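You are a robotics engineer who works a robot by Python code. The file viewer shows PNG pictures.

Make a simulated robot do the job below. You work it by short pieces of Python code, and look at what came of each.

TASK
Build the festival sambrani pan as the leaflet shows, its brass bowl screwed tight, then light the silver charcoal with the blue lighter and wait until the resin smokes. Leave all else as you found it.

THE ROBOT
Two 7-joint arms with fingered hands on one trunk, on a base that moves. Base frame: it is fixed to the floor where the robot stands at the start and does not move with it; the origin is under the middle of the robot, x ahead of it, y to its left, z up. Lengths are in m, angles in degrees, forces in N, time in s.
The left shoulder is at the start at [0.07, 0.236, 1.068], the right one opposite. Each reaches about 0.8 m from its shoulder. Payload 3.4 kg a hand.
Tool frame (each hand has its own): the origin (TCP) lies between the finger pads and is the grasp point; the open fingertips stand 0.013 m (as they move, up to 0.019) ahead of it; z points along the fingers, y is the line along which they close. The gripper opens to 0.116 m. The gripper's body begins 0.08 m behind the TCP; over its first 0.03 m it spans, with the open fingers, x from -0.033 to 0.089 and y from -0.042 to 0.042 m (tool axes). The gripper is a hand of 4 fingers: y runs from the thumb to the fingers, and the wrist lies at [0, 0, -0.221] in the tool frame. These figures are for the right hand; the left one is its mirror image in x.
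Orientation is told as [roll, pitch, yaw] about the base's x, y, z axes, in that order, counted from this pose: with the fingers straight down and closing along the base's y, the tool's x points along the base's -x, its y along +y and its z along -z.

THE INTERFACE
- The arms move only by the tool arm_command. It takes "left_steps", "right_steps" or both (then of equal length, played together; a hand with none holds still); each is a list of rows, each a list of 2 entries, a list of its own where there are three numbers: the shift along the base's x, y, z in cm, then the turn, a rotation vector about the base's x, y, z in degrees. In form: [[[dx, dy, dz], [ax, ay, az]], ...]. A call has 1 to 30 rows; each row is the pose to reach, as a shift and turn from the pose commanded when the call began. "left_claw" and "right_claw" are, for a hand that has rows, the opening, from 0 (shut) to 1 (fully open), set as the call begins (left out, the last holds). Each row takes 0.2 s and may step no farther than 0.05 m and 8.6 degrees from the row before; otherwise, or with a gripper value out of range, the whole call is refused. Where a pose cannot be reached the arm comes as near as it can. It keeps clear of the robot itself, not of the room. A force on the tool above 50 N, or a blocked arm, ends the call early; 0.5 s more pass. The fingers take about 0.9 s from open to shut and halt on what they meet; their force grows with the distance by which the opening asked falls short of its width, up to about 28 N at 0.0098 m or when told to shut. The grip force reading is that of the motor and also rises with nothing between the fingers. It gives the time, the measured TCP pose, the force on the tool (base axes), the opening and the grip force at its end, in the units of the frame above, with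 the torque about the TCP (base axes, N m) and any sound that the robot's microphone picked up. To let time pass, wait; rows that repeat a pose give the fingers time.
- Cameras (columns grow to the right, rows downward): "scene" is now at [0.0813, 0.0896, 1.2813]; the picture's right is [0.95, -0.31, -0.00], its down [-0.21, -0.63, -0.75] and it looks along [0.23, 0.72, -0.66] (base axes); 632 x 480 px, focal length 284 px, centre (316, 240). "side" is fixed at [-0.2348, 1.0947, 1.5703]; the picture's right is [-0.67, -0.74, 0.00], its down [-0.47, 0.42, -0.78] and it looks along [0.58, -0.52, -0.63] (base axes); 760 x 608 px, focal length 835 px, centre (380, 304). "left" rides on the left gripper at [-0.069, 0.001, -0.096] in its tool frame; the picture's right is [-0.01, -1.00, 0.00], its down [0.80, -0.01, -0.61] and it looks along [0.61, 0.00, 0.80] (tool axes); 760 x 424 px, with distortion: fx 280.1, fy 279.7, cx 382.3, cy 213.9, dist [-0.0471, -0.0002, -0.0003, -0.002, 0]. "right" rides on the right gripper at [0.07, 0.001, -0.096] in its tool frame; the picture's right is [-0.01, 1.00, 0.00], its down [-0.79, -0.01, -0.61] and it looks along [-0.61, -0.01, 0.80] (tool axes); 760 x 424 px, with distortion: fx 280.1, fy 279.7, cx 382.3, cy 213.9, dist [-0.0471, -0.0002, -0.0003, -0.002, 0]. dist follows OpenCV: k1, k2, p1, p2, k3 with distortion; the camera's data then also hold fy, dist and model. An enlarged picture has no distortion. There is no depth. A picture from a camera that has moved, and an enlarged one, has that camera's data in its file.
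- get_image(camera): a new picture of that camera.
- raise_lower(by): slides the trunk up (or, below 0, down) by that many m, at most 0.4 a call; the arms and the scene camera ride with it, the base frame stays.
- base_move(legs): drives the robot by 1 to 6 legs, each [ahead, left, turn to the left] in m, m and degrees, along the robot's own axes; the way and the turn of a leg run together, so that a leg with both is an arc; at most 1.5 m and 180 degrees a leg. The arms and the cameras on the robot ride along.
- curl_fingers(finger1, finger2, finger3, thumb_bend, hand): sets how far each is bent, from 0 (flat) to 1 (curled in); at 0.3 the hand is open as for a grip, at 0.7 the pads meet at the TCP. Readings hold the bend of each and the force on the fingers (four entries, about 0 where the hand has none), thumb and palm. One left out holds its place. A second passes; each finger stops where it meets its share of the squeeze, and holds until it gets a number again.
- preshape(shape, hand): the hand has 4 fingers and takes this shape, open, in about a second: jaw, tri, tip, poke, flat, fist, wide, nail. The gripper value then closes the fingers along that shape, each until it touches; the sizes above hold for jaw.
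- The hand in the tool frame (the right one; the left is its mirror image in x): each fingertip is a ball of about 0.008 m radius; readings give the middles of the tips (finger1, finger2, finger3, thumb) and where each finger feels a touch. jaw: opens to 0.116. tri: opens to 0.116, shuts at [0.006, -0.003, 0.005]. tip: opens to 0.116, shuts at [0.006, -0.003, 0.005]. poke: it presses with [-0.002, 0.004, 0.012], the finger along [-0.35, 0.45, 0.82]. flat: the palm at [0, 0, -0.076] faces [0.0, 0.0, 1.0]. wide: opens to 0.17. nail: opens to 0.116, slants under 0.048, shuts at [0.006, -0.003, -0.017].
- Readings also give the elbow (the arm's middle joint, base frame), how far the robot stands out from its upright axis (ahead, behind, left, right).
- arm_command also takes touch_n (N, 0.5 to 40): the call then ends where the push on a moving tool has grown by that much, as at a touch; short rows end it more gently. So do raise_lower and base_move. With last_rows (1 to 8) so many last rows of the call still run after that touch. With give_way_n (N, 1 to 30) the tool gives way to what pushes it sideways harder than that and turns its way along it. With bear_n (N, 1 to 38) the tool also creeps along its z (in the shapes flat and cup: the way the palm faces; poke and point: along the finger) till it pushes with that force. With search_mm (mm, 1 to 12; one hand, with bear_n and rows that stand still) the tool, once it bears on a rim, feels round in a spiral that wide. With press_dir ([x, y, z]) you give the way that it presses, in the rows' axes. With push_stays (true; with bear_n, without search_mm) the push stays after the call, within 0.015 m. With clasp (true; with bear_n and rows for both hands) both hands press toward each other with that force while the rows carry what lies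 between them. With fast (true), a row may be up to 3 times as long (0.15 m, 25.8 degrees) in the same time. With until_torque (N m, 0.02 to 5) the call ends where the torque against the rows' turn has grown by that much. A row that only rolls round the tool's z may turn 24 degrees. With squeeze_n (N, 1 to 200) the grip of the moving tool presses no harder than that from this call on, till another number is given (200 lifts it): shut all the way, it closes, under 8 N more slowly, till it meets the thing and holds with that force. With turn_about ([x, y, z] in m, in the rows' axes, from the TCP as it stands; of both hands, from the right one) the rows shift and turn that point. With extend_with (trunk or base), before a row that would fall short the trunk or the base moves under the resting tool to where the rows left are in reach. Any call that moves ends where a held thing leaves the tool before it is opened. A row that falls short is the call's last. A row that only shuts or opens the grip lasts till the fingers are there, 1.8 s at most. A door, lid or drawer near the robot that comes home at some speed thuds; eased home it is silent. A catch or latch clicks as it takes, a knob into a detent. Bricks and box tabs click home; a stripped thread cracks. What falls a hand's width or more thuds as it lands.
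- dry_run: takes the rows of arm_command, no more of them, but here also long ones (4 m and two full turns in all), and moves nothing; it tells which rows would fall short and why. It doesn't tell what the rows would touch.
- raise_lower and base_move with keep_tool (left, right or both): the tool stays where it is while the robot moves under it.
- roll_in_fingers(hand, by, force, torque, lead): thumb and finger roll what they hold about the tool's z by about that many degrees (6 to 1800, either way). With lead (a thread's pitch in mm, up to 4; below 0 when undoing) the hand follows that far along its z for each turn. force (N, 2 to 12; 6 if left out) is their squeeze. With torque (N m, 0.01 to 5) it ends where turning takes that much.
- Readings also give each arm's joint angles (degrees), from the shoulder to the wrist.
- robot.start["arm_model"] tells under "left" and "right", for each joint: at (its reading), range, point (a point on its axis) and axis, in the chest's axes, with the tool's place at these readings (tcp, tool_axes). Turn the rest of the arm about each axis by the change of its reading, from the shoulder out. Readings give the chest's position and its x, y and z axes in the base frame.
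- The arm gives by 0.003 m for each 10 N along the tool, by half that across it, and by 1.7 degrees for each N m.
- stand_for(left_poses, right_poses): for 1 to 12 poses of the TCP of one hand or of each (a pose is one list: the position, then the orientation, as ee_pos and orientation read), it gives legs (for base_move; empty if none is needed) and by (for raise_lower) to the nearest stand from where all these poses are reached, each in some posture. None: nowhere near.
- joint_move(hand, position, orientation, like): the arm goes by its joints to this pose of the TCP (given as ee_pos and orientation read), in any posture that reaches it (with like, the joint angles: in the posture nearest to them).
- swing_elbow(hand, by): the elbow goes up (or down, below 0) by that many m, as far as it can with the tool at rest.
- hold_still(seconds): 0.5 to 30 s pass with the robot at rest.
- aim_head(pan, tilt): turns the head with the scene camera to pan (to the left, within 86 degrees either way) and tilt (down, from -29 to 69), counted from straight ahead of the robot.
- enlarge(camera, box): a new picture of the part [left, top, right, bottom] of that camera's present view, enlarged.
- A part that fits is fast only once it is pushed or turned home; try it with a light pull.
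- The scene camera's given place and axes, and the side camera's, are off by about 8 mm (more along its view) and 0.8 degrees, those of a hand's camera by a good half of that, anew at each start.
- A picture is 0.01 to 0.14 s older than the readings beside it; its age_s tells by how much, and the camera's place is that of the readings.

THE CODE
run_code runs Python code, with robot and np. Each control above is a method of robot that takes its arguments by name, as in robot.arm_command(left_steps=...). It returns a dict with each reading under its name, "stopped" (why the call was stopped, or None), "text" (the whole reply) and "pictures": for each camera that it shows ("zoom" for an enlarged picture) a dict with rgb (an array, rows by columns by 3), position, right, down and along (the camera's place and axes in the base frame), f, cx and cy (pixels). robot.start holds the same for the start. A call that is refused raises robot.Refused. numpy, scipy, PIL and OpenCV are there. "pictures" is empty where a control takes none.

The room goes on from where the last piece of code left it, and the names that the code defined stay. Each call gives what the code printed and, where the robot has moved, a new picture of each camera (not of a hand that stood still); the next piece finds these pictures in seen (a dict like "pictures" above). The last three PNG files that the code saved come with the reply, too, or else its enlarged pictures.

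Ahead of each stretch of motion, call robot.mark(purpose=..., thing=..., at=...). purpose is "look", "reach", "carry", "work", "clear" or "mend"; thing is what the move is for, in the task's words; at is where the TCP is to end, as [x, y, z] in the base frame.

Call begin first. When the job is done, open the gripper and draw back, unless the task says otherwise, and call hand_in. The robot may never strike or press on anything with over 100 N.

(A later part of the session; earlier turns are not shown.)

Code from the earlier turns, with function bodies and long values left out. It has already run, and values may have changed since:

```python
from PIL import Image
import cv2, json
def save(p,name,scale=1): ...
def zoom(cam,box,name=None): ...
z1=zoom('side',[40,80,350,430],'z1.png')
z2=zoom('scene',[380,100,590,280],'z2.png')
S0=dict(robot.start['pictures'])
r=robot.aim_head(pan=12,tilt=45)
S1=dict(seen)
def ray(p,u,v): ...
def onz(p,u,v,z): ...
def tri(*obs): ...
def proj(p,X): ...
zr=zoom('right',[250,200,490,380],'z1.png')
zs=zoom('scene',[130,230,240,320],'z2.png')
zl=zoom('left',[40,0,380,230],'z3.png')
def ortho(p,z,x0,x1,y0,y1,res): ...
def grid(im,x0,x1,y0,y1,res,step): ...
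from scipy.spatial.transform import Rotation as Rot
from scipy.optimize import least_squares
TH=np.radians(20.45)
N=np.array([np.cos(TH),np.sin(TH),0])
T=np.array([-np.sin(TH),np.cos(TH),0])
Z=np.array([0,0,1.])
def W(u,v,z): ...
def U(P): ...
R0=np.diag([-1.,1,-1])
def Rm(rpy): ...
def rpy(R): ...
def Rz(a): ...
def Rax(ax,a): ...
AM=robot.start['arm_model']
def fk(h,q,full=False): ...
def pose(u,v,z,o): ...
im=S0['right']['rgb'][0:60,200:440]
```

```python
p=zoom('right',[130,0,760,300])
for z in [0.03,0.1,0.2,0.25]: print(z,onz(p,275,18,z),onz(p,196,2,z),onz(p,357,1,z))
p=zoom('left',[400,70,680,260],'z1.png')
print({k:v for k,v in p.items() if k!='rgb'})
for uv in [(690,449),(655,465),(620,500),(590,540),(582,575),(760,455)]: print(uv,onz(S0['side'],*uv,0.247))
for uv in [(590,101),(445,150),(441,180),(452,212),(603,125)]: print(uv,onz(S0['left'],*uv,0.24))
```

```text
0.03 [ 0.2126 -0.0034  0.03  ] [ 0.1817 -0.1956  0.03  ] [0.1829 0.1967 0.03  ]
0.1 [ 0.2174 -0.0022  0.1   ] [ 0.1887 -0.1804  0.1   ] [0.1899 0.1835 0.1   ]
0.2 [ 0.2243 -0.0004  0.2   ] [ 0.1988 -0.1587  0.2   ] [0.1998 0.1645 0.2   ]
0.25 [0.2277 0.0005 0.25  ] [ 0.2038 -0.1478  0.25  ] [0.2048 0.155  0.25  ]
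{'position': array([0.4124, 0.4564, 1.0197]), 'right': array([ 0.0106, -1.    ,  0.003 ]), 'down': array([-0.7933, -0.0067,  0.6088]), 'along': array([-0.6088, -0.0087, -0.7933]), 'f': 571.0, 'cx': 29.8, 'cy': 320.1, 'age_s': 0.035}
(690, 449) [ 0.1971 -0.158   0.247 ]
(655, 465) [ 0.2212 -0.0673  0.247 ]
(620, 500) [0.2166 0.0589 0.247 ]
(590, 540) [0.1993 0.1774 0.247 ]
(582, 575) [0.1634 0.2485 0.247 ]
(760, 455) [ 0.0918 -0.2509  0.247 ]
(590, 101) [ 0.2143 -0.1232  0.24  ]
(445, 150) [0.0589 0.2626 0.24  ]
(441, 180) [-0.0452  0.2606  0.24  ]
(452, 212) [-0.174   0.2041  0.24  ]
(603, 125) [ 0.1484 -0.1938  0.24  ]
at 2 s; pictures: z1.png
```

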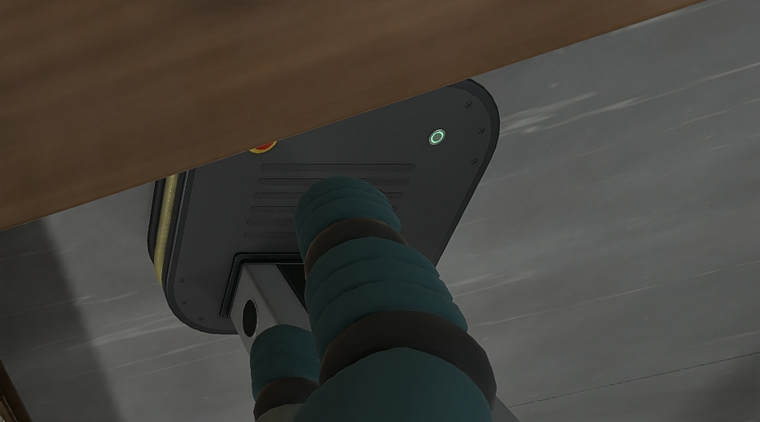

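```python
def brief(r,hands=('left','right')):
    print('t',r['time_s'],'stopped:',r['stopped'],'base',r.get('robot x, y, heading'),'chest z',r['chest position'][2])
    for h in hands:
        print(' ',h,'U',U(r[h+'_ee_pos']),'rpy',r[h+'_orientation'],'F',r[h+'_ft_force'],'Tq',r[h+'_torque'],'w',r[h+'_gripper_width'],'gf',r[h+'_gripper_force'],'ff',r[h+'_finger forces'],'q',r[h+'_joint angles'])
    ex=[l for l in r['text'].split('\n') if not any(l.startswith(k) for k in ('time_s','left_','right_','trunk travel','robot x','stands out','chest ','head pan'))]
    if ex: print('  >>',ex)
HIST=[('S0',S0,robot.start),('S1',S1,r)]
robot.mark(purpose='reach',thing='handle of the sambrani pan',at=W(0.497,0.042,0.898).tolist())
r=robot.base_move(legs=[[0.142,0.056,20.35]])
brief(r)
```

```text
t 3.3 stopped: None base [0.1301, 0.0803, 20.7] chest z 1.0687
  left U [0.4899 0.4839 0.9263] rpy [0.0, 0.0, 20.7] F [0.9, 0.9, -1.2] Tq [-0.04, 0.04, -0.02] w 0.116 gf 0.1 ff [0.0, 0.0, 0.0, 0.0, 0.0, 0.1] q [-23.3, 75.8, 46.5, 116.0, 87.5, -115.7, 107.1]
  right U [0.4952 0.0415 0.8982] rpy [-0.1, 0.0, 20.7] F [-0.7, 0.4, -0.9] Tq [0.0, 0.03, 0.0] w 0.1159 gf 0.0 ff [0.0, 0.0, 0.1, 0.0, 0.0, 0.1] q [71.9, 11.9, -65.3, 111.5, 79.8, -115.3, 3.3]
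at 3 s; pictures: scene, right, left, side
```

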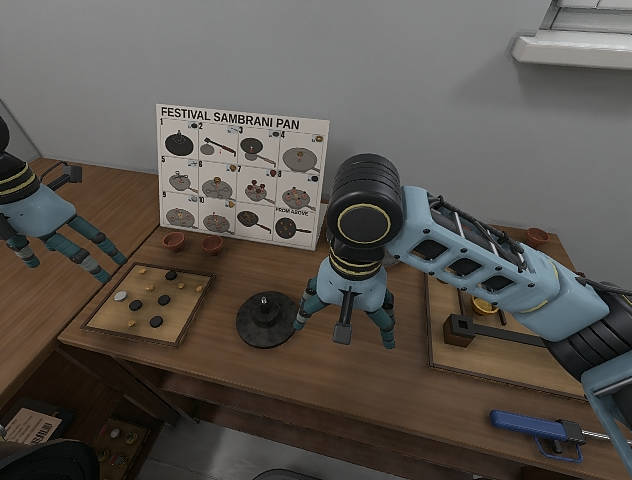

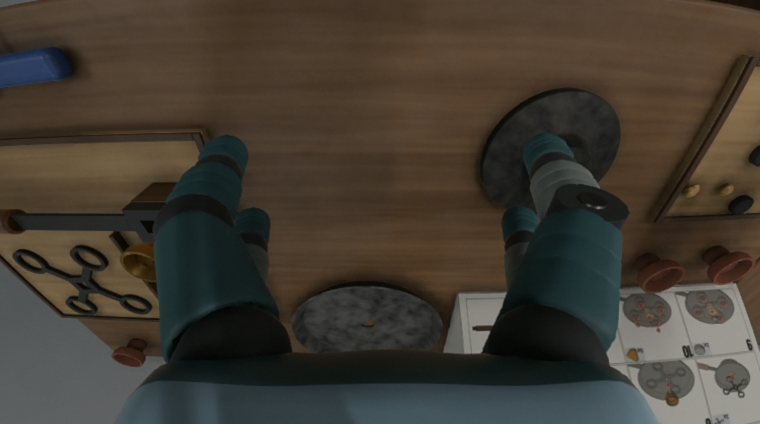

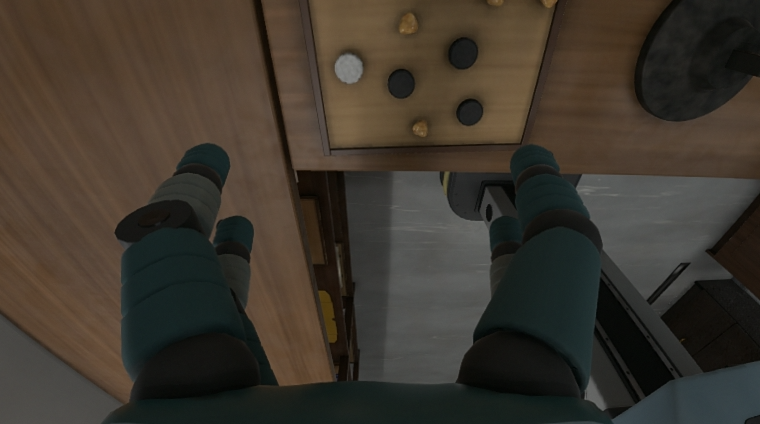

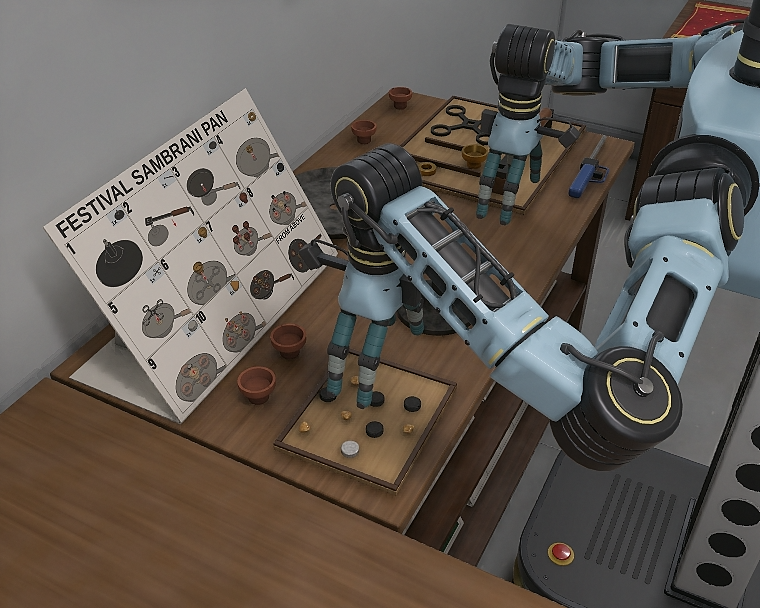

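```python
S2=dict(seen);r2=r
HIST.append(('S2',S2,r))
A1=zoom('side',[395,85,565,215],'z1.png')
A2=zoom('right',[0,130,220,330],'z2.png')
A3=zoom('scene',[420,270,560,380],'z3.png')
```

```text
at 3 s; pictures: z1.png, z2.png, z3.png
```

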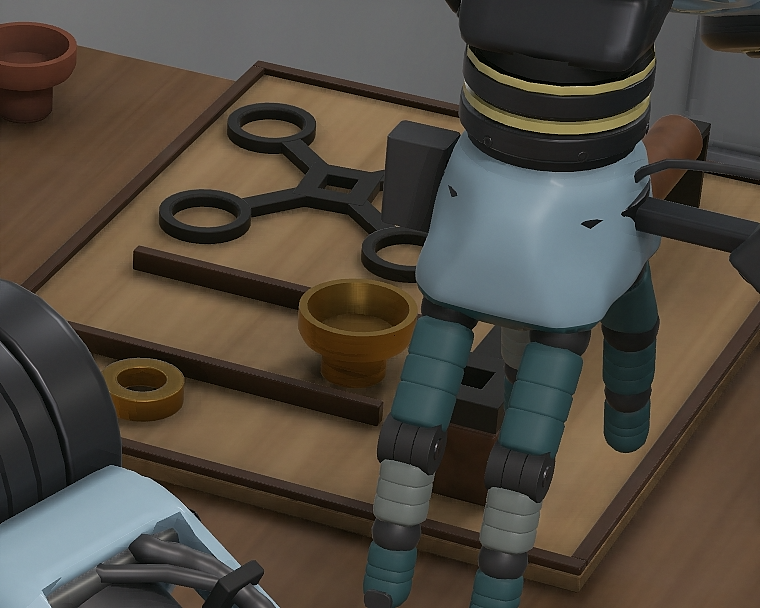

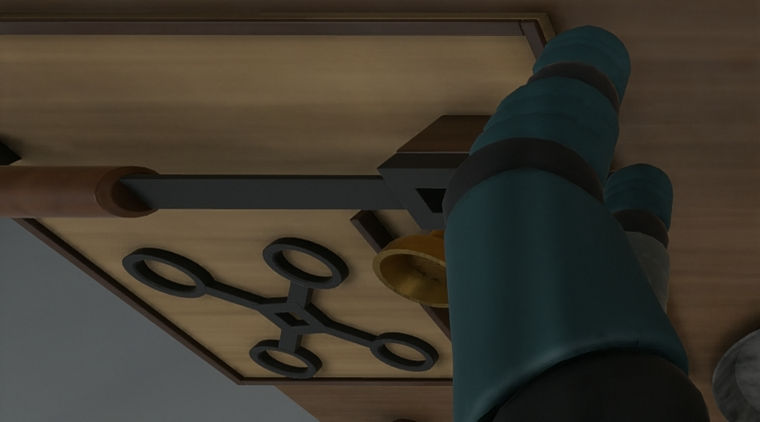

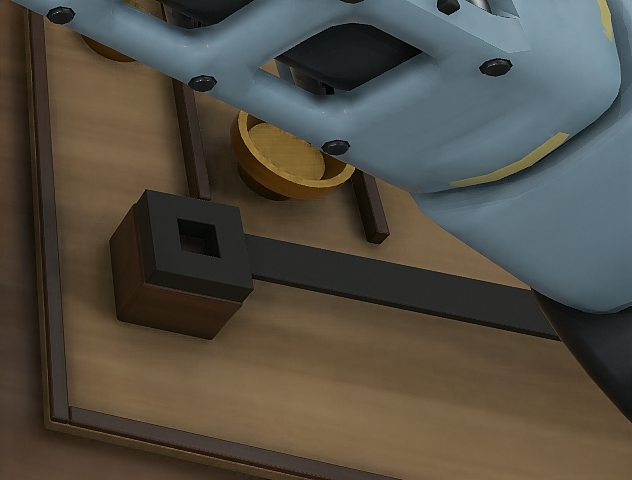

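```python
A4=zoom('scene',[225,280,310,355],'z1.png')
A5=zoom('right',[280,265,455,365],'z2.png')
A6=zoom('scene',[480,385,632,480],'z3.png')
```

```text
at 3 s; pictures: z1.png, z2.png, z3.png
```

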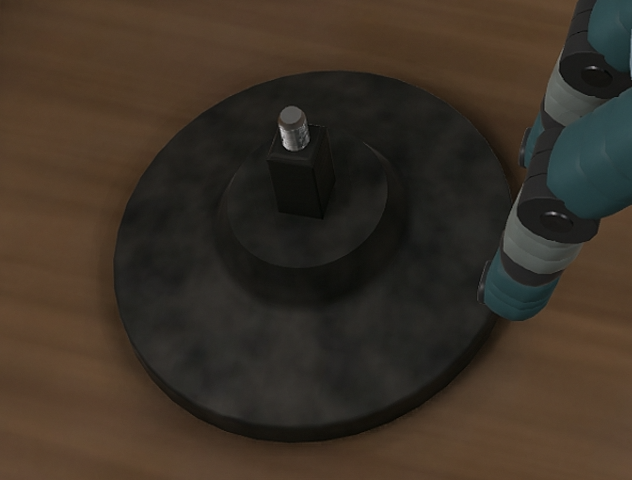

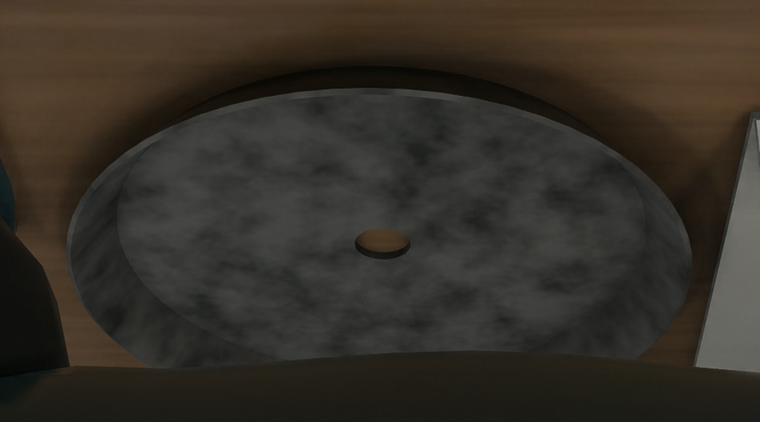

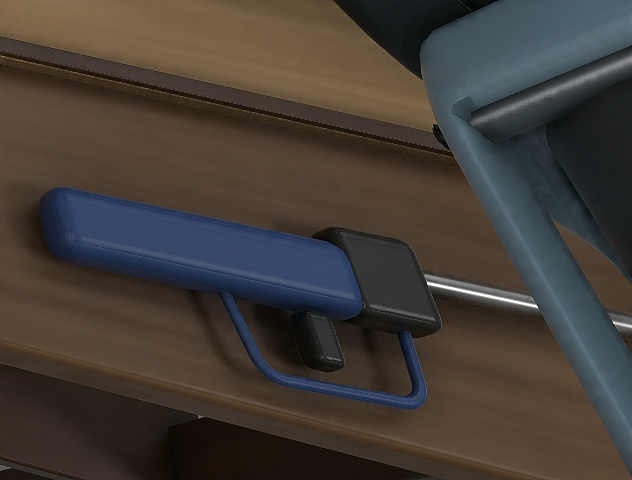

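```python
B1=zoom('left',[290,-60,620,170],'z1.png')
B2=zoom('scene',[70,240,230,360],'z2.png')
B3=zoom('side',[265,335,470,500],'z3.png')
```

```text
Traceback (most recent call last):
  File "code15", line 1, in <module>
    B1=zoom('left',[290,-60,620,170],'z1.png')
  File "code1", line 9, in zoom
    r=robot.enlarge(camera=cam,box=box)
Refused: -60 is not a number from 0 to 424
at 3 s; pictures: none, as the robot has not moved
```

```python
B4=zoom('scene',[140,95,350,255],'z1.png')
B5=zoom('right',[610,30,830,300],'z2.png')
B6=zoom('left',[620,-40,860,130],'z3.png')
```

```text
Traceback (most recent call last):
  File "code16", line 2, in <module>
    B5=zoom('right',[610,30,830,300],'z2.png')
  File "code1", line 9, in zoom
    r=robot.enlarge(camera=cam,box=box)
Refused: 830 is not a number from 0 to 760
at 3 s; pictures: z1.png
```

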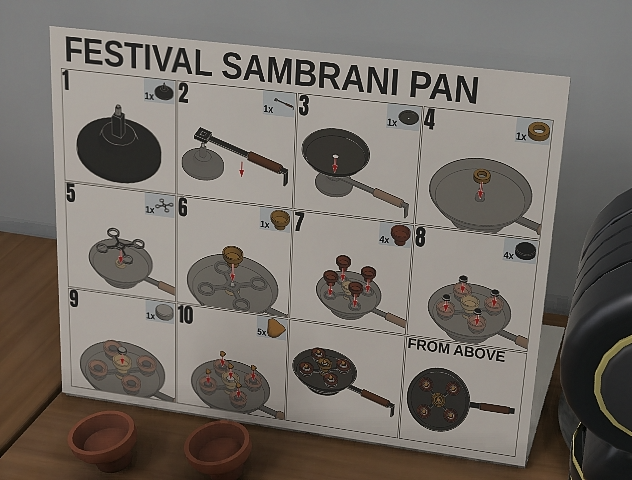

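```python
B1=zoom('left',[290,0,620,170],'z1.png')
B2=zoom('scene',[70,240,230,360],'z2.png')
B3=zoom('side',[265,335,470,500],'z3.png')
```

```text
at 3 s; pictures: z1.png, z2.png, z3.png
```

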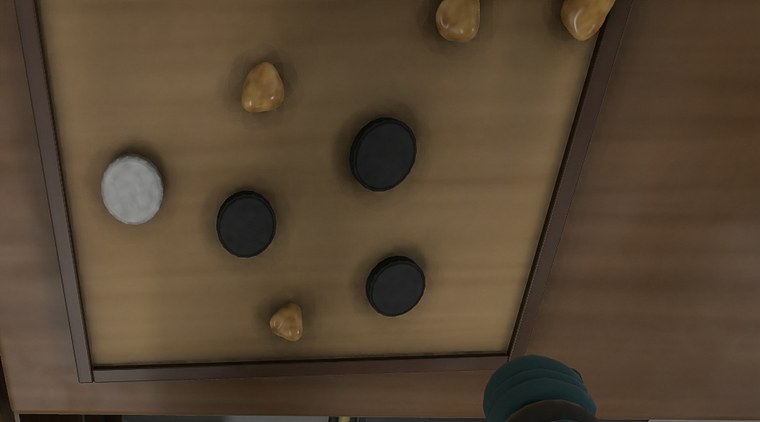

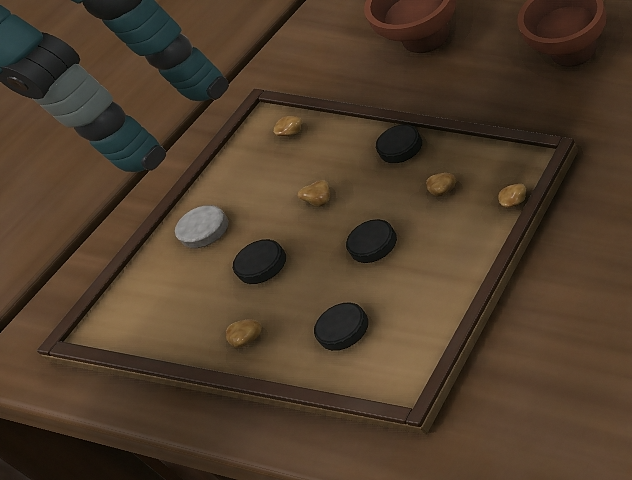

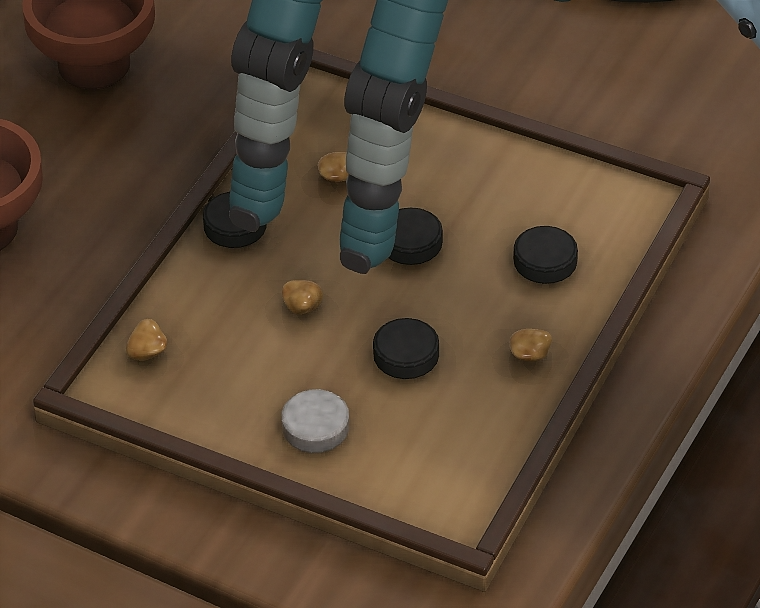

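```python
B5=zoom('right',[610,40,760,310],'z1.png')
B6=zoom('left',[620,0,760,130],'z2.png')
B7=zoom('side',[520,110,650,215],'z3.png')
```

```text
at 3 s; pictures: z1.png, z2.png, z3.png
```

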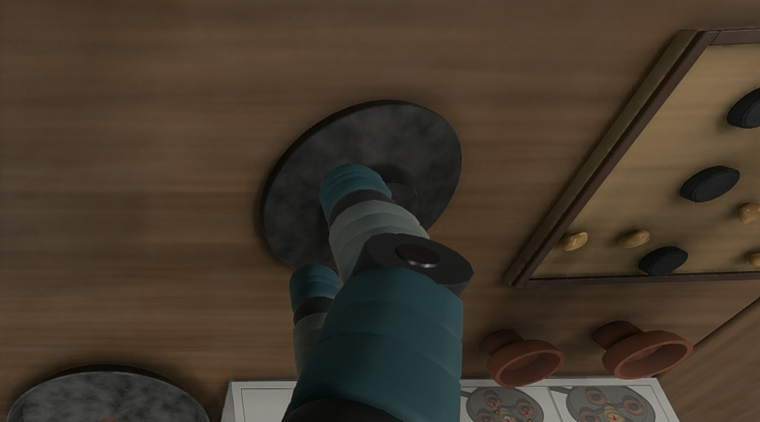

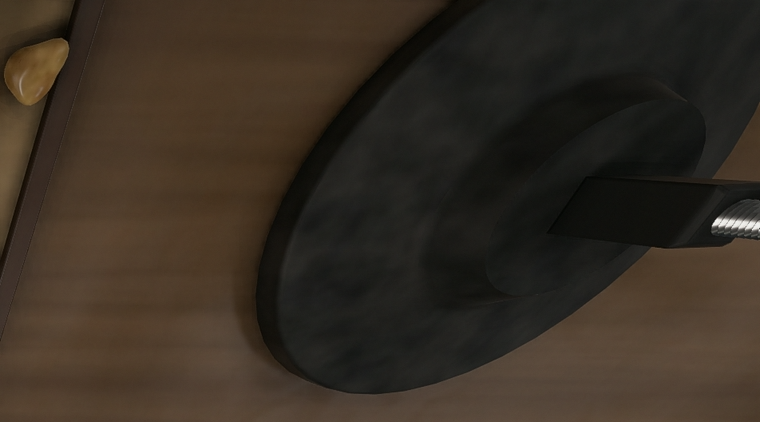

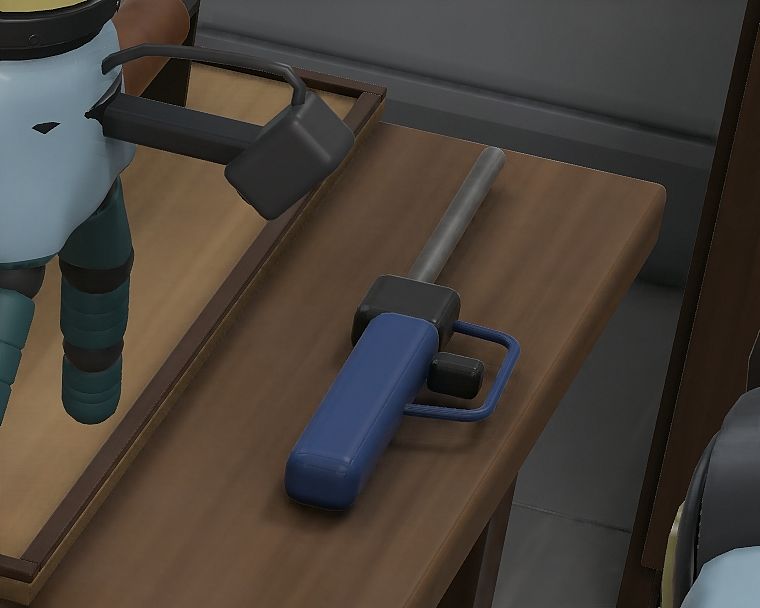

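```python
def tag(p,cam,shot): p['cam']=cam;p['shot']=shot if cam!='side' else 'side';return p
for nm,S in [('S0',S0),('S1',S1),('S2',S2)]:
    for c,p in S.items(): tag(p,c,nm+c)
for p,c,s in [(z1,'side',''),(z2,'scene','S0scene'),(zr,'right','S1right'),(zs,'scene','S1scene'),(zl,'left','S1left'),(A1,'side',''),(A2,'right','S2right'),(A3,'scene','S2scene'),(A4,'scene','S2scene'),(A5,'right','S2right'),(A6,'scene','S2scene'),(B1,'left','S2left'),(B2,'scene','S2scene'),(B3,'side',''),(B4,'scene','S2scene'),(B5,'right','S2right'),(B6,'left','S2left'),(B7,'side','')]: tag(p,c,s)
pw=zoom('right',[130,0,760,300]);pw.update({k:zr[k] for k in ('position','right','down','along')});tag(pw,'right','S1right')
ps3=tag(zoom('side',[220,310,470,500]),'side','')
OBS=[]
def add(p,sig=1.5,**kw):
    for k,v in kw.items(): OBS.append((k,p,v[0],v[1],sig))
add(B3,Cs=(315,420),Ca=(406,348),Cb=(545,254),R1=(146,340),R2=(301,297),R5=(530,345),LTfl=(34,401),LTnl=(486,577),LTnr=(710,179))
add(ps3,Cc=(474,286),Cd=(329,272),R3=(414,229),R4=(454,171),LTfr=(379,130))
add(B2,Cs=(202,226),Ca=(259,261),Cb=(341,326),Cc=(371,241),Cd=(399,143),R1=(288,126),R2=(314,193),R3=(441,184),R4=(512,195),R5=(243,333),LTfl=(254,89),LTnl=(37,351),LTnr=(421,423),LTfr=(574,138))
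add(B1,Cs=(132,189),Ca=(246,224),Cb=(395,286),Cc=(383,154),R2=(263,87),R5=(286,321),LTnl=(79,382))
add(zl,Cs=(336,271),Cb=(530,266),Cc=(456,193),Cd=(329,77),R1=(227,146),R2=(358,189),R3=(429,92),R4=(505,51),R5=(481,311),LTfl=(130,128),LTnr=(657,288))
add(B5,Cc=(710,184),Cd=(663,260),R3=(633,238),R4=(573,241))
add(zs,PT=(263,157));add(A4,PT=(291,115));add(pw,PT=(752,307))
add(A3,Hfl=(146,189),Hfr=(239,207),Hnr=(254,288),Hnl=(157,270))
add(zr,Hnr=(436,289),Hnl=(503,278),Hfl=(521,315),Hfr=(454,326))
add(A2,Hnr=(377,169))
add(A5,DH=(383,242));add(z1,DH=(583,219));add(S1['scene'],0.7,DH=(263,200))
add(A1,Sfr=(271,123),Sfl=(205,209),Sc=(339,185));add(A2,Sfr=(284,361),Sfl=(404,353),Sc=(292,319))
add(z1,LTL=(75,255),LTR=(429,15),LBR=(586,301),LBL=(314,596));add(B4,LTL=(50,26),LTR=(571,76),LBR=(525,465),LBL=(63,392));add(z2,LTR=(560,153),LBR=(332,461))
CAMS=['side','scene','left','right'];CAL={c:np.zeros(6) for c in CAMS};SHOT={}
def corr(p,cal=None,sh=None):
    d=(CAL[p['cam']] if cal is None else cal).copy()
    d=d+(SHOT.get(p['shot'],np.zeros(6)) if sh is None else sh)
    M=np.stack([p['right'],p['down'],p['along']],1);u_,_,vt=np.linalg.svd(M);M=u_@vt
    M2=M@Rot.from_rotvec(d[3:]).as_matrix();q=dict(p)
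    q['position']=np.array(p['position'])+M@d[:3];q['right'],q['down'],q['along']=M2.T
    return q
EXTRA=[]
def BA(verbose=True):
    global LM
    names=sorted({o[0] for o in OBS if sum(1 for b in OBS if b[0]==o[0])>1})
    obs=[o for o in OBS if o[0] in names]
    shots=sorted({o[1]['shot'] for o in obs}-{'side'})
    X0=[tri(*[(corr(o[1]),o[2],o[3]) for o in obs if o[0]==n])[0] for n in names]
    x0=np.concatenate([np.concatenate([CAL[c] for c in CAMS]),np.zeros(6*len(shots)),np.ravel(X0)])
    pr={'side':[.006,.006,.01]+[.009]*3,'scene':[.006,.006,.01]+[.009]*3,'left':[.003,.003,.005]+[.005]*3,'right':[.003,.003,.005]+[.005]*3}
    pics={}
    for o in obs: pics.setdefault(id(o[1]),[]).append(o)
    def un(x): return {c:x[6*i:6*i+6] for i,c in enumerate(CAMS)},{s:x[24+6*i:30+6*i] for i,s in enumerate(shots)},dict(zip(names,x[24+6*len(shots):].reshape(-1,3)))
    def f(x,det=False):
        cal,sh,lm=un(x);res=[];D=[]
        for os_ in pics.values():
            p=os_[0][1];q=corr(p,cal[p['cam']],sh.get(p['shot'],np.zeros(6)))
            e=proj(q,[lm[o[0]] for o in os_])-np.array([o[2:4] for o in os_])
            res.append((e/np.array([[o[4]] for o in os_])).ravel());D+=[(o[0],p['shot'],ee) for o,ee in zip(os_,e)]
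        if det: return D
        res+=[cal[c]/pr[c] for c in CAMS]+[sh[s]/np.array([.0004]*3+[.0012]*3) for s in shots]
        for g in EXTRA: res.append(np.atleast_1d(g(lm)))
        return np.concatenate(res)
    s=least_squares(f,x0,loss='soft_l1',f_scale=2,x_scale=0.001)
    cal,sh,LM=un(s.x);CAL.update(cal);SHOT.update(sh)
    sd=np.sqrt(np.diag(np.linalg.inv(s.jac.T@s.jac)))
    if verbose:
        for i,c in enumerate(CAMS): print(c,np.round(cal[c][:3]*1e3,1),np.round(np.degrees(cal[c][3:]),2),'sd',np.round(sd[6*i:6*i+3]*1e3,1))
        for i,n in enumerate(names): print(n,U(LM[n]),np.round(sd[24+6*len(shots)+3*i:][:3]*1e3,1))
    D=f(s.x,True);print('rms',np.sqrt(np.mean([d[2]**2 for d in D])),[(d[0],d[1],np.round(d[2],1).tolist()) for d in D if np.linalg.norm(d[2])>2.5])
EXTRA.append(lambda lm:[(lm[k][2]-lm['Cs'][2])/0.0003 for k in ('Ca','Cb','Cc','Cd')]+[(lm[k][2]-lm['LTnl'][2])/0.0003 for k in ('LTnr','LTfl','LTfr')]+[(lm['LTL'][2]-lm['LTR'][2])/0.0005,(lm['LBL'][2]-lm['LBR'][2])/0.0005])
BA()
```

```text
side [ 1.5 -1.4  2.2] [-0.33 -0.05 -0.16] sd [4.  3.8 5.1]
scene [ 4.   5.4 -9. ] [-0.29  0.22 -0.75] sd [2.5 3.  2.3]
left [ 3.4 -1.4 -0.2] [-0.04  0.2   0.03] sd [2.  2.3 2.6]
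right [-0.2  1.6  0.3] [-0.11 -0.05 -0.06] sd [2.2 2.1 2.6]
Ca [0.5054 0.4648 0.7684] [2.  2.  2.9]
Cb [0.4824 0.4018 0.7684] [1.9 1.9 2.9]
Cc [0.5294 0.4162 0.7684] [2.  2.  2.9]
Cd [0.5901 0.4384 0.7684] [2.2 2.2 2.9]
Cs [0.5173 0.5081 0.7684] [2.  2.1 2.9]
DH [0.8218 0.0187 0.7589] [4.2 2.4 3.6]
Hfl [ 0.6014 -0.1472  0.8119] [3.4 2.3 3.6]
Hfr [ 0.6025 -0.1856  0.8103] [3.6 2.4 3.7]
Hnl [ 0.5639 -0.1473  0.8116] [3.2 2.3 3.5]
Hnr [ 0.5662 -0.1853  0.8089] [3.1 2.4 3.3]
LBL [0.7383 0.566  0.7598] [2.9 3.  3.1]
LBR [0.7458 0.1443 0.7598] [3.3 2.4 3.2]
LTL [0.8891 0.5679 1.0208] [3.4 3.4 3. ]
LTR [0.8945 0.1461 1.0208] [3.9 2.7 3. ]
LTfl [0.6074 0.5446 0.7668] [2.3 2.5 2.9]
LTfr [0.6172 0.3455 0.7666] [2.4 2.1 2.9]
LTnl [0.4374 0.5378 0.7667] [1.8 2.1 2.9]
LTnr [0.4463 0.3374 0.7667] [1.9 1.8 2.9]
PT [0.5422 0.1948 0.8332] [2.3 2.2 3.3]
R1 [0.5858 0.5052 0.7703] [2.2 2.3 2.9]
R2 [0.5488 0.4617 0.7696] [2.1 2.1 2.9]
R3 [0.5698 0.3989 0.7695] [2.2 2.1 2.9]
R4 [0.5713 0.3574 0.77  ] [2.2 2.  2.9]
R5 [0.4676 0.445  0.7697] [1.9 1.9 2.9]
Sc [ 0.7259 -0.3712  0.7687] [9.  7.3 5.9]
Sfl [ 0.7702 -0.3194  0.7682] [7.5 5.3 5. ]
Sfr [ 0.7804 -0.4175  0.7668] [9.5 7.4 5.8]
rms 0.7508615927548713 [('LTnr', 'S1left', [0.4, -3.1])]
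at 3 s; pictures: 043_zoom.png, 044_zoom.png
```

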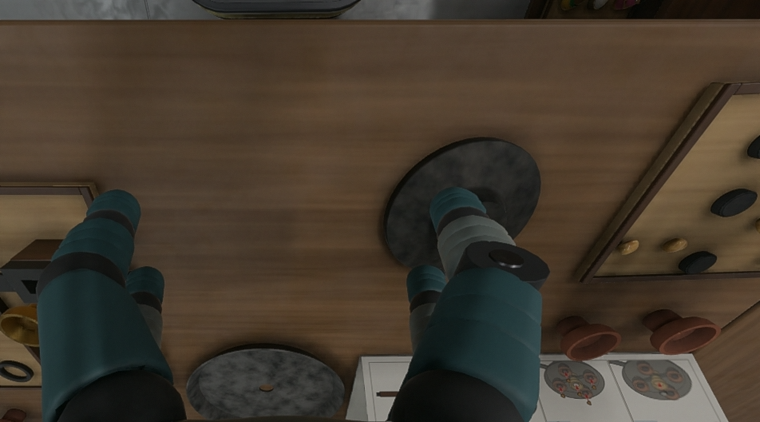

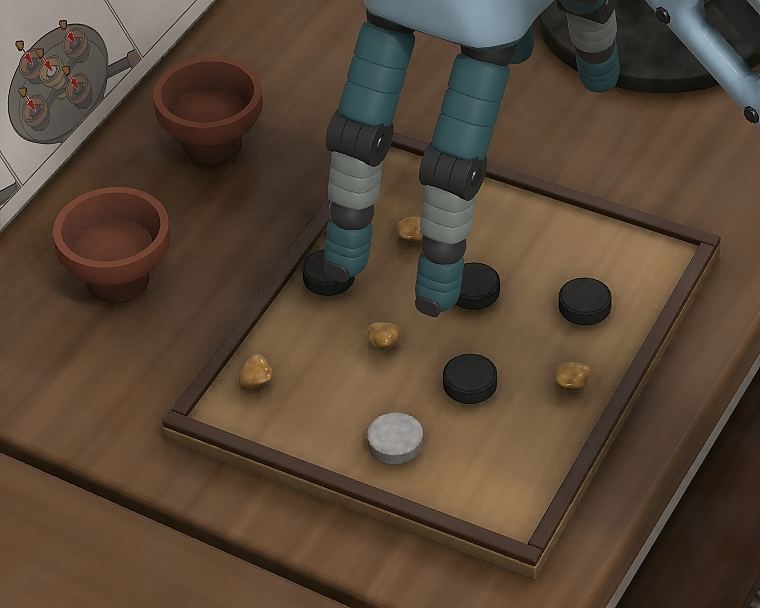

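```python
def tool(r,h): return np.array(r[h+'_ee_pos']),Rm(r[h+'_orientation'])
def tips(r,h):
    P,R=tool(r,h);return P+np.array(r[h+'_fingertips'])@R.T
def circ(c,rad,n=72,R=None):
    a=np.linspace(0,2*np.pi,n+1);X=np.stack([np.cos(a),np.sin(a),0*a],1)*rad
    return np.array(c)+(X if R is None else X@R.T)
def sph(p,c,rad):
    d=c-corr(p)['position'];d/=np.linalg.norm(d);a=np.cross(d,[0.3,0.1,1]);a/=np.linalg.norm(a)
    return circ(c,rad,R=np.stack([a,np.cross(d,a),d],1))
def over(p,curves,name=None,gam=0.7,col=(0,255,0),scale=1,crop=None):
    im=(255*(p['rgb']/255.)**gam).astype(np.uint8);q=corr(p);off=np.zeros(2)
    if crop is not None: im=im[crop[1]:crop[3],crop[0]:crop[2]];off=np.array(crop[:2])
    if scale!=1: im=cv2.resize(im,None,fx=scale,fy=scale,interpolation=cv2.INTER_CUBIC)
    im=np.ascontiguousarray(im)
    for c in curves:
        uv=(proj(q,c)-off+0.5)*scale-0.5
        if len(uv)==1: cv2.drawMarker(im,tuple(int(round(a)) for a in uv[0]),col,cv2.MARKER_CROSS,9,1)
        else: cv2.polylines(im,[np.round(np.clip(uv,-1e4,1e4)*16).astype(np.int32)],False,col,1,cv2.LINE_AA,4)
    if name: Image.fromarray(im).save(name)
    return im
SHOTN=['S2']
def zoomat(cam,X,half,name=None):
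    base=tag(dict(robot.get_image(camera=cam)['pictures'][cam]),cam,SHOTN[0]+cam) if False else CUR[cam]
    q=corr(base);uv=proj(q,X)[0];dist=(np.array(X)-q['position'])@q['along'];h=half*q['f']/dist
    H,Wd=base['rgb'].shape[:2];w=h*Wd/H
    box=[max(0,uv[0]-w),max(0,uv[1]-h),min(Wd,uv[0]+w),min(H,uv[1]+h)]
    return tag(zoom(cam,[int(round(b)) for b in box],name),cam,base['shot'])
CUR=dict(S2)
a=over(S2['right'],[sph(S2['right'],c,0.008) for c in tips(r2,'right')],crop=(150,110,650,290),scale=2)
b=over(S2['left'],[sph(S2['left'],c,0.008) for c in tips(r2,'left')],crop=(130,110,630,290),scale=2)
Image.fromarray(np.vstack([a,b])).save('z1.png')
p=zoomat('side',np.array(r2['left_ee_pos']),0.06);a=over(p,[sph(p,c,0.008) for c in tips(r2,'left')])
p=zoomat('side',np.array(r2['right_ee_pos']),0.06);b=over(p,[sph(p,c,0.008) for c in tips(r2,'right')])
Image.fromarray(np.hstack([a,b])).save('z2.png')
p=zoomat('scene',np.array(r2['left_ee_pos']),0.06);a=over(p,[sph(p,c,0.008) for c in tips(r2,'left')])
p=zoomat('scene',np.array(r2['right_ee_pos']),0.07);b=over(p,[sph(p,c,0.008) for c in tips(r2,'right')])
Image.fromarray(np.hstack([a,b])).save('z3.png')
```

```text
at 3 s; pictures: z1.png, z2.png, z3.png
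```

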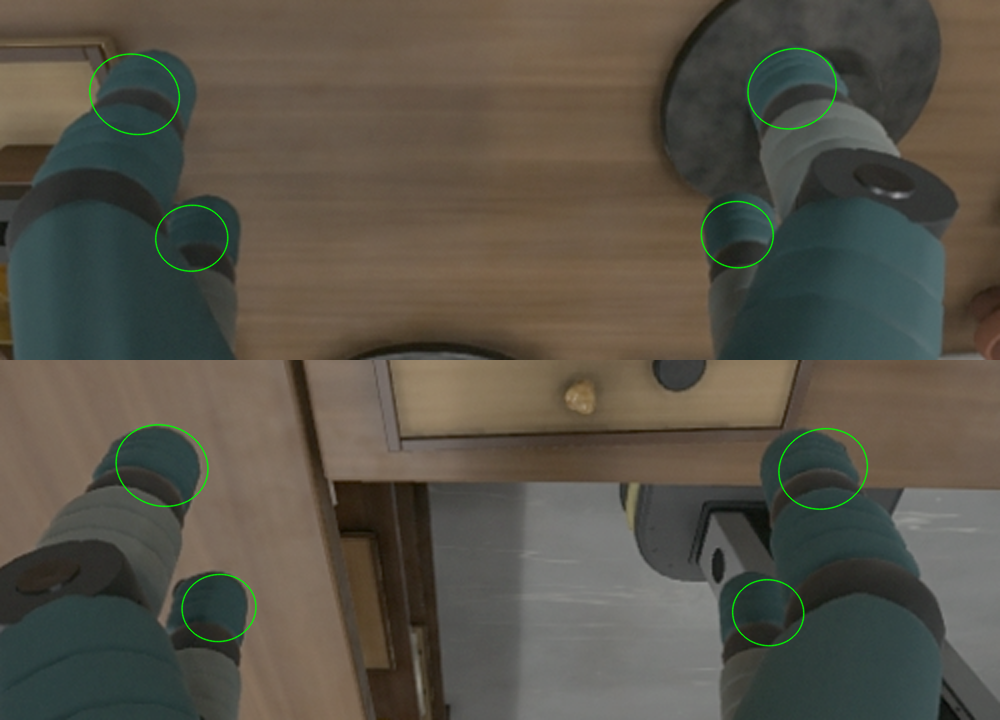

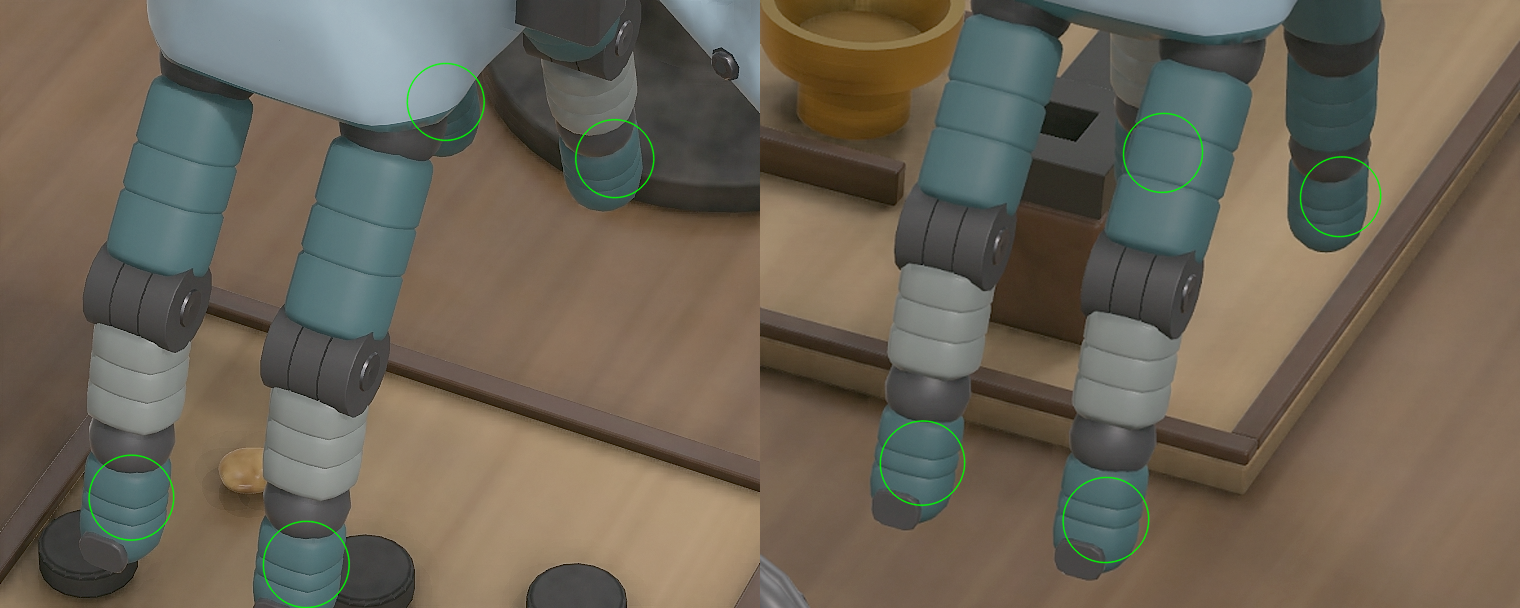

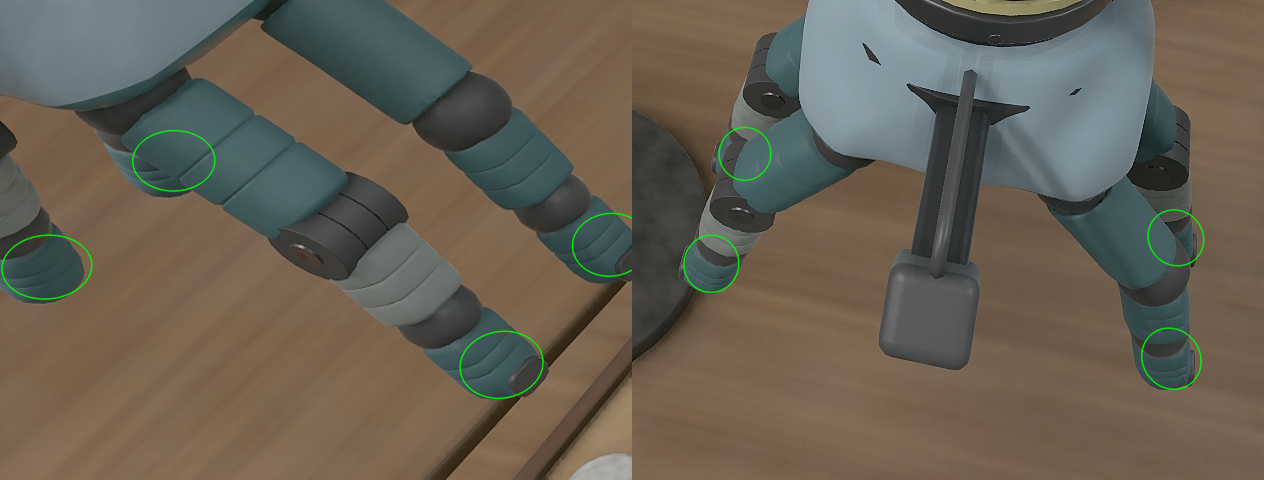

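```python
KNOWN=[]
NOM={'right':np.array([[.019,.066,.005],[-.019,.066,.005],[-.019,-.066,.005],[.019,-.066,.005]])}
NOM['left']=NOM['right']*[-1,1,1]
def addtip(p,r,h,uv,sigmm=0.8,loc=None):
    P,R=tool(r,h);X=P+(NOM[h] if loc is None else np.array(loc))@R.T
    q=corr(p);e=np.linalg.norm(proj(q,X)-np.array(uv),axis=1);i=int(np.argmin(e))
    KNOWN.append((X[i],R[:,2],p,uv[0],uv[1],sigmm*1e-3*q['f']/((X[i]-q['position'])@q['along'])))
for uv in [(150,91),(204,229),(791,88),(740,227)]: addtip(S2['right'],r2,'right',(150+(uv[0]+.5)/2-.5,110+(uv[1]+.5)/2-.5),0.6)
for uv in [(154,465),(211,606),(805,469),(755,605)]: addtip(S2['left'],r2,'left',(130+(uv[0]+.5)/2-.5,110+(uv[1]-360+.5)/2-.5),0.6)
p=zoomat('side',np.array(r2['left_ee_pos']),0.06)
for uv in [(123,520),(602,171)]: addtip(p,r2,'left',uv)
p=zoomat('side',np.array(r2['right_ee_pos']),0.06)
for uv in [(913,482),(1098,536),(1326,212)]: addtip(p,r2,'right',(uv[0]-760,uv[1]))
p=zoomat('scene',np.array(r2['left_ee_pos']),0.06)
for uv in [(43,271),(501,367)]: addtip(p,r2,'left',uv)
p=zoomat('scene',np.array(r2['right_ee_pos']),0.07)
for uv in [(709,265),(1163,361)]: addtip(p,r2,'right',(uv[0]-632,uv[1]))
TIPDZ=[0.]
def BA(verbose=True,show=None):
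    global LM
    names=sorted({o[0] for o in OBS if sum(1 for b in OBS if b[0]==o[0])>1})
    obs=[o for o in OBS if o[0] in names]
    shots=sorted(({o[1]['shot'] for o in obs}|{k[2]['shot'] for k in KNOWN})-{'side'})
    X0=[tri(*[(corr(o[1]),o[2],o[3]) for o in obs if o[0]==n])[0] for n in names]
    x0=np.concatenate([np.concatenate([CAL[c] for c in CAMS]),np.concatenate([SHOT.get(s,np.zeros(6)) for s in shots]),np.ravel(X0),TIPDZ])
    pr={'side':[.006,.006,.01]+[.009]*3,'scene':[.006,.006,.01]+[.009]*3,'left':[.003,.003,.005]+[.005]*3,'right':[.003,.003,.005]+[.005]*3}
    pics={}
    for o in obs: pics.setdefault(id(o[1]),(o[1],[],[]))[1].append(o)
    for k in KNOWN: pics.setdefault(id(k[2]),(k[2],[],[]))[2].append(k)
    def un(x): return {c:x[6*i:6*i+6] for i,c in enumerate(CAMS)},{s:x[24+6*i:30+6*i] for i,s in enumerate(shots)},dict(zip(names,x[24+6*len(shots):-1].reshape(-1,3)))
    def f(x,det=False):
        cal,sh,lm=un(x);res=[];D=[]
        for p,os_,ks in pics.values():
            q=corr(p,cal[p['cam']],sh.get(p['shot'],np.zeros(6)))
            e=proj(q,[lm[o[0]] for o in os_]+[k[0]+k[1]*x[-1] for k in ks])-np.array([o[2:4] for o in os_]+[k[3:5] for k in ks])
            e=e/np.array([[o[4]] for o in os_]+[[k[5]] for k in ks])
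            res.append(e.ravel());D+=[(n,p['shot'],ee) for n,ee in zip([o[0] for o in os_]+['tip']*len(ks),e)]
        if det: return D
        res+=[cal[c]/pr[c] for c in CAMS]+[sh[s]/np.array([.0004]*3+[.0012]*3) for s in shots]+[[x[-1]/0.001]]
        for g in EXTRA: res.append(np.atleast_1d(g(lm)))
        return np.concatenate(res)
    s=least_squares(f,x0,loss='soft_l1',f_scale=2,x_scale=0.001,max_nfev=15)
    cal,sh,LM=un(s.x);CAL.update(cal);SHOT.update(sh);TIPDZ[0]=s.x[-1]
    sd=np.sqrt(np.diag(np.linalg.inv(s.jac.T@s.jac)))
    if verbose:
        for i,c in enumerate(CAMS): print(c,np.round(cal[c][:3]*1e3,1),np.round(np.degrees(cal[c][3:]),2),'sd',np.round(sd[6*i:6*i+3]*1e3,1))
        for i,n in enumerate(names):
            if show is None or n in show: print(n,U(LM[n]),np.round(sd[24+6*len(shots)+3*i:][:3]*1e3,1))
    D=f(s.x,True);print('tipdz',TIPDZ,'rms',np.sqrt(np.mean([d[2]**2 for d in D])),[(d[0],d[1],np.round(d[2],1).tolist()) for d in D if np.linalg.norm(d[2])>2])
BA()
```

```text
side [ 2.1 -4.1  2. ] [-0.31 -0.01 -0.07] sd [2.5 2.3 2.5]
scene [  5.    4.3 -11.3] [-0.26  0.3  -0.73] sd [1.3 1.6 1.1]
left [ 5.7 -1.1 -2. ] [-0.22  0.09  0.1 ] sd [0.7 0.9 1. ]
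right [-2.1  2.7 -1.8] [-0.19 -0.07 -0.06] sd [0.6 0.9 1. ]
Ca [0.5054 0.4627 0.7709] [0.5 0.5 1.1]
Cb [0.4823 0.3998 0.7709] [0.5 0.5 1.1]
Cc [0.5293 0.414  0.7709] [0.5 0.5 1.1]
Cd [0.5899 0.436  0.7709] [0.6 0.7 1.1]
Cs [0.5174 0.5058 0.7709] [0.6 0.6 1.1]
DH [0.8206 0.0166 0.7623] [2.2 0.9 2.1]
Hfl [ 0.6011 -0.1492  0.8144] [2.1 0.8 2.3]
Hfr [ 0.6021 -0.1876  0.8128] [2.3 0.9 2.4]
Hnl [ 0.5635 -0.1493  0.8141] [1.9 0.8 2.2]
Hnr [ 0.5658 -0.1874  0.8114] [1.5 1.  1.7]
LBL [0.7381 0.5635 0.7627] [1.3 1.3 1.6]
LBR [0.7453 0.142  0.7627] [1.5 1.1 1.7]
LTL [0.8886 0.5653 1.0237] [1.4 1.3 1.6]
LTR [0.8935 0.1438 1.0238] [1.7 1.1 1.6]
LTfl [0.6074 0.5422 0.7693] [0.7 0.8 1.2]
LTfr [0.6169 0.3432 0.7692] [0.8 0.8 1.2]
LTnl [0.4375 0.5357 0.7692] [0.6 0.6 1.1]
LTnr [0.4461 0.3355 0.7693] [0.6 0.6 1.1]
PT [0.542  0.193  0.8356] [0.9 1.2 2. ]
R1 [0.5858 0.5029 0.7728] [0.7 0.7 1.3]
R2 [0.5487 0.4595 0.7722] [0.6 0.5 1.2]
R3 [0.5695 0.3966 0.7722] [0.6 0.6 1.2]
R4 [0.571  0.3551 0.7727] [0.6 0.6 1.2]
R5 [0.4676 0.4429 0.7722] [0.5 0.6 1.2]
Sc [ 0.7228 -0.3694  0.7738] [5.4 4.8 3.9]
Sfl [ 0.7676 -0.319   0.7727] [4.4 3.5 3.2]
Sfr [ 0.7771 -0.4156  0.7718] [5.7 4.9 3.8]
tipdz [np.float64(0.00028374912858392814)] rms 0.5109694196321402 [('LTnr', 'S1left', [0.4, -2.0]), ('DH', 'S1scene', [1.8, -0.9])]
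at 3 s; pictures: 050_zoom.png, 051_zoom.png, 052_zoom.png
```

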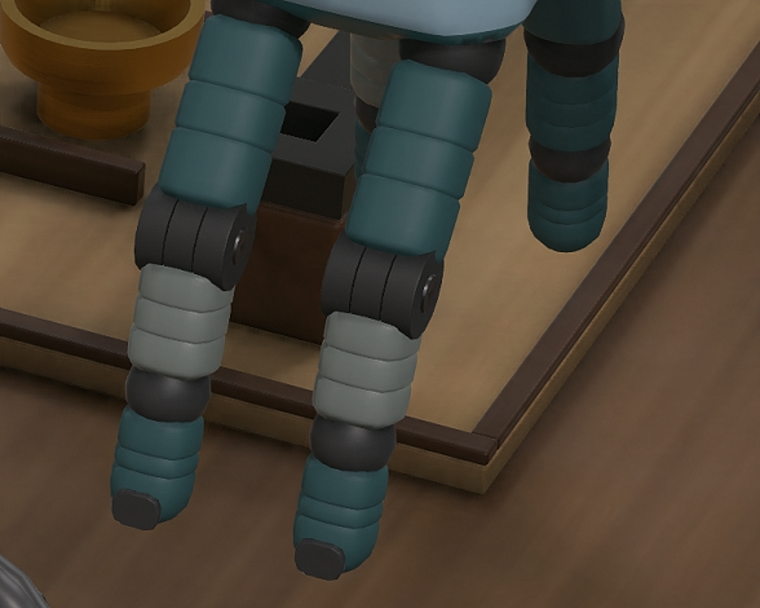

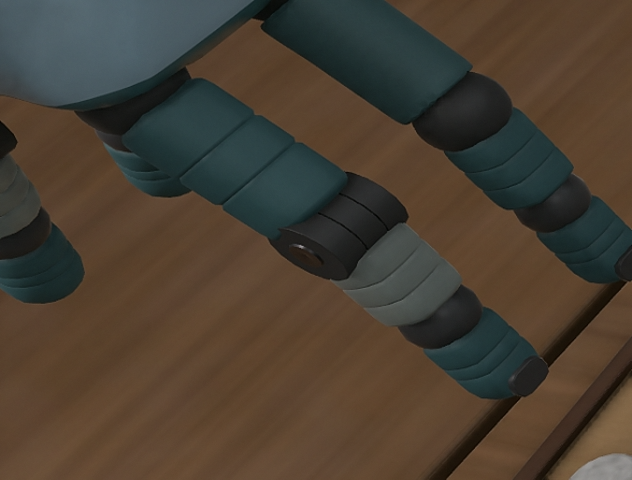

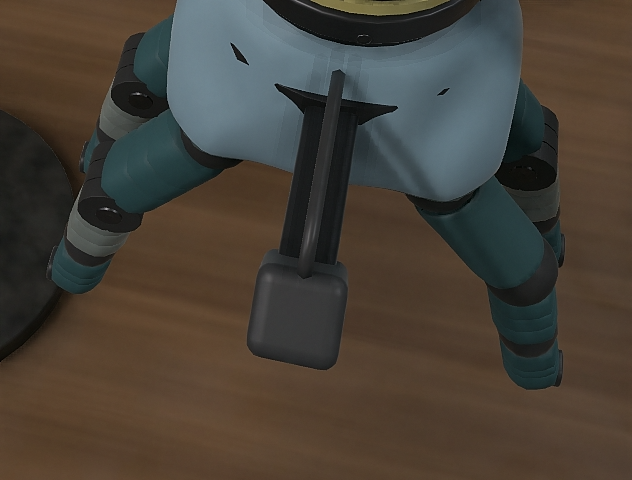

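```python
def TRI(*o):
    x,e=tri(*[(corr(p),u,v) for p,u,v in o]);return U(x),e
def ONZ(p,u,v,z): return U(onz(corr(p),u,v,z))
PA=zoomat('scene',W(0.542,0.193,0.81),0.035)
PB=tag(zoom('left',[690,20,760,95]),'left','S2left')
a=over(PA,[],gam=0.45);b=over(PB,[],gam=0.45);c=over(zs,[],gam=0.45,crop=(200,120,400,320),scale=3)
Image.fromarray(a).save('z1.png');Image.fromarray(b).save('z2.png');Image.fromarray(c).save('z3.png')
```

```text
at 3 s; pictures: z1.png, z2.png, z3.png
```

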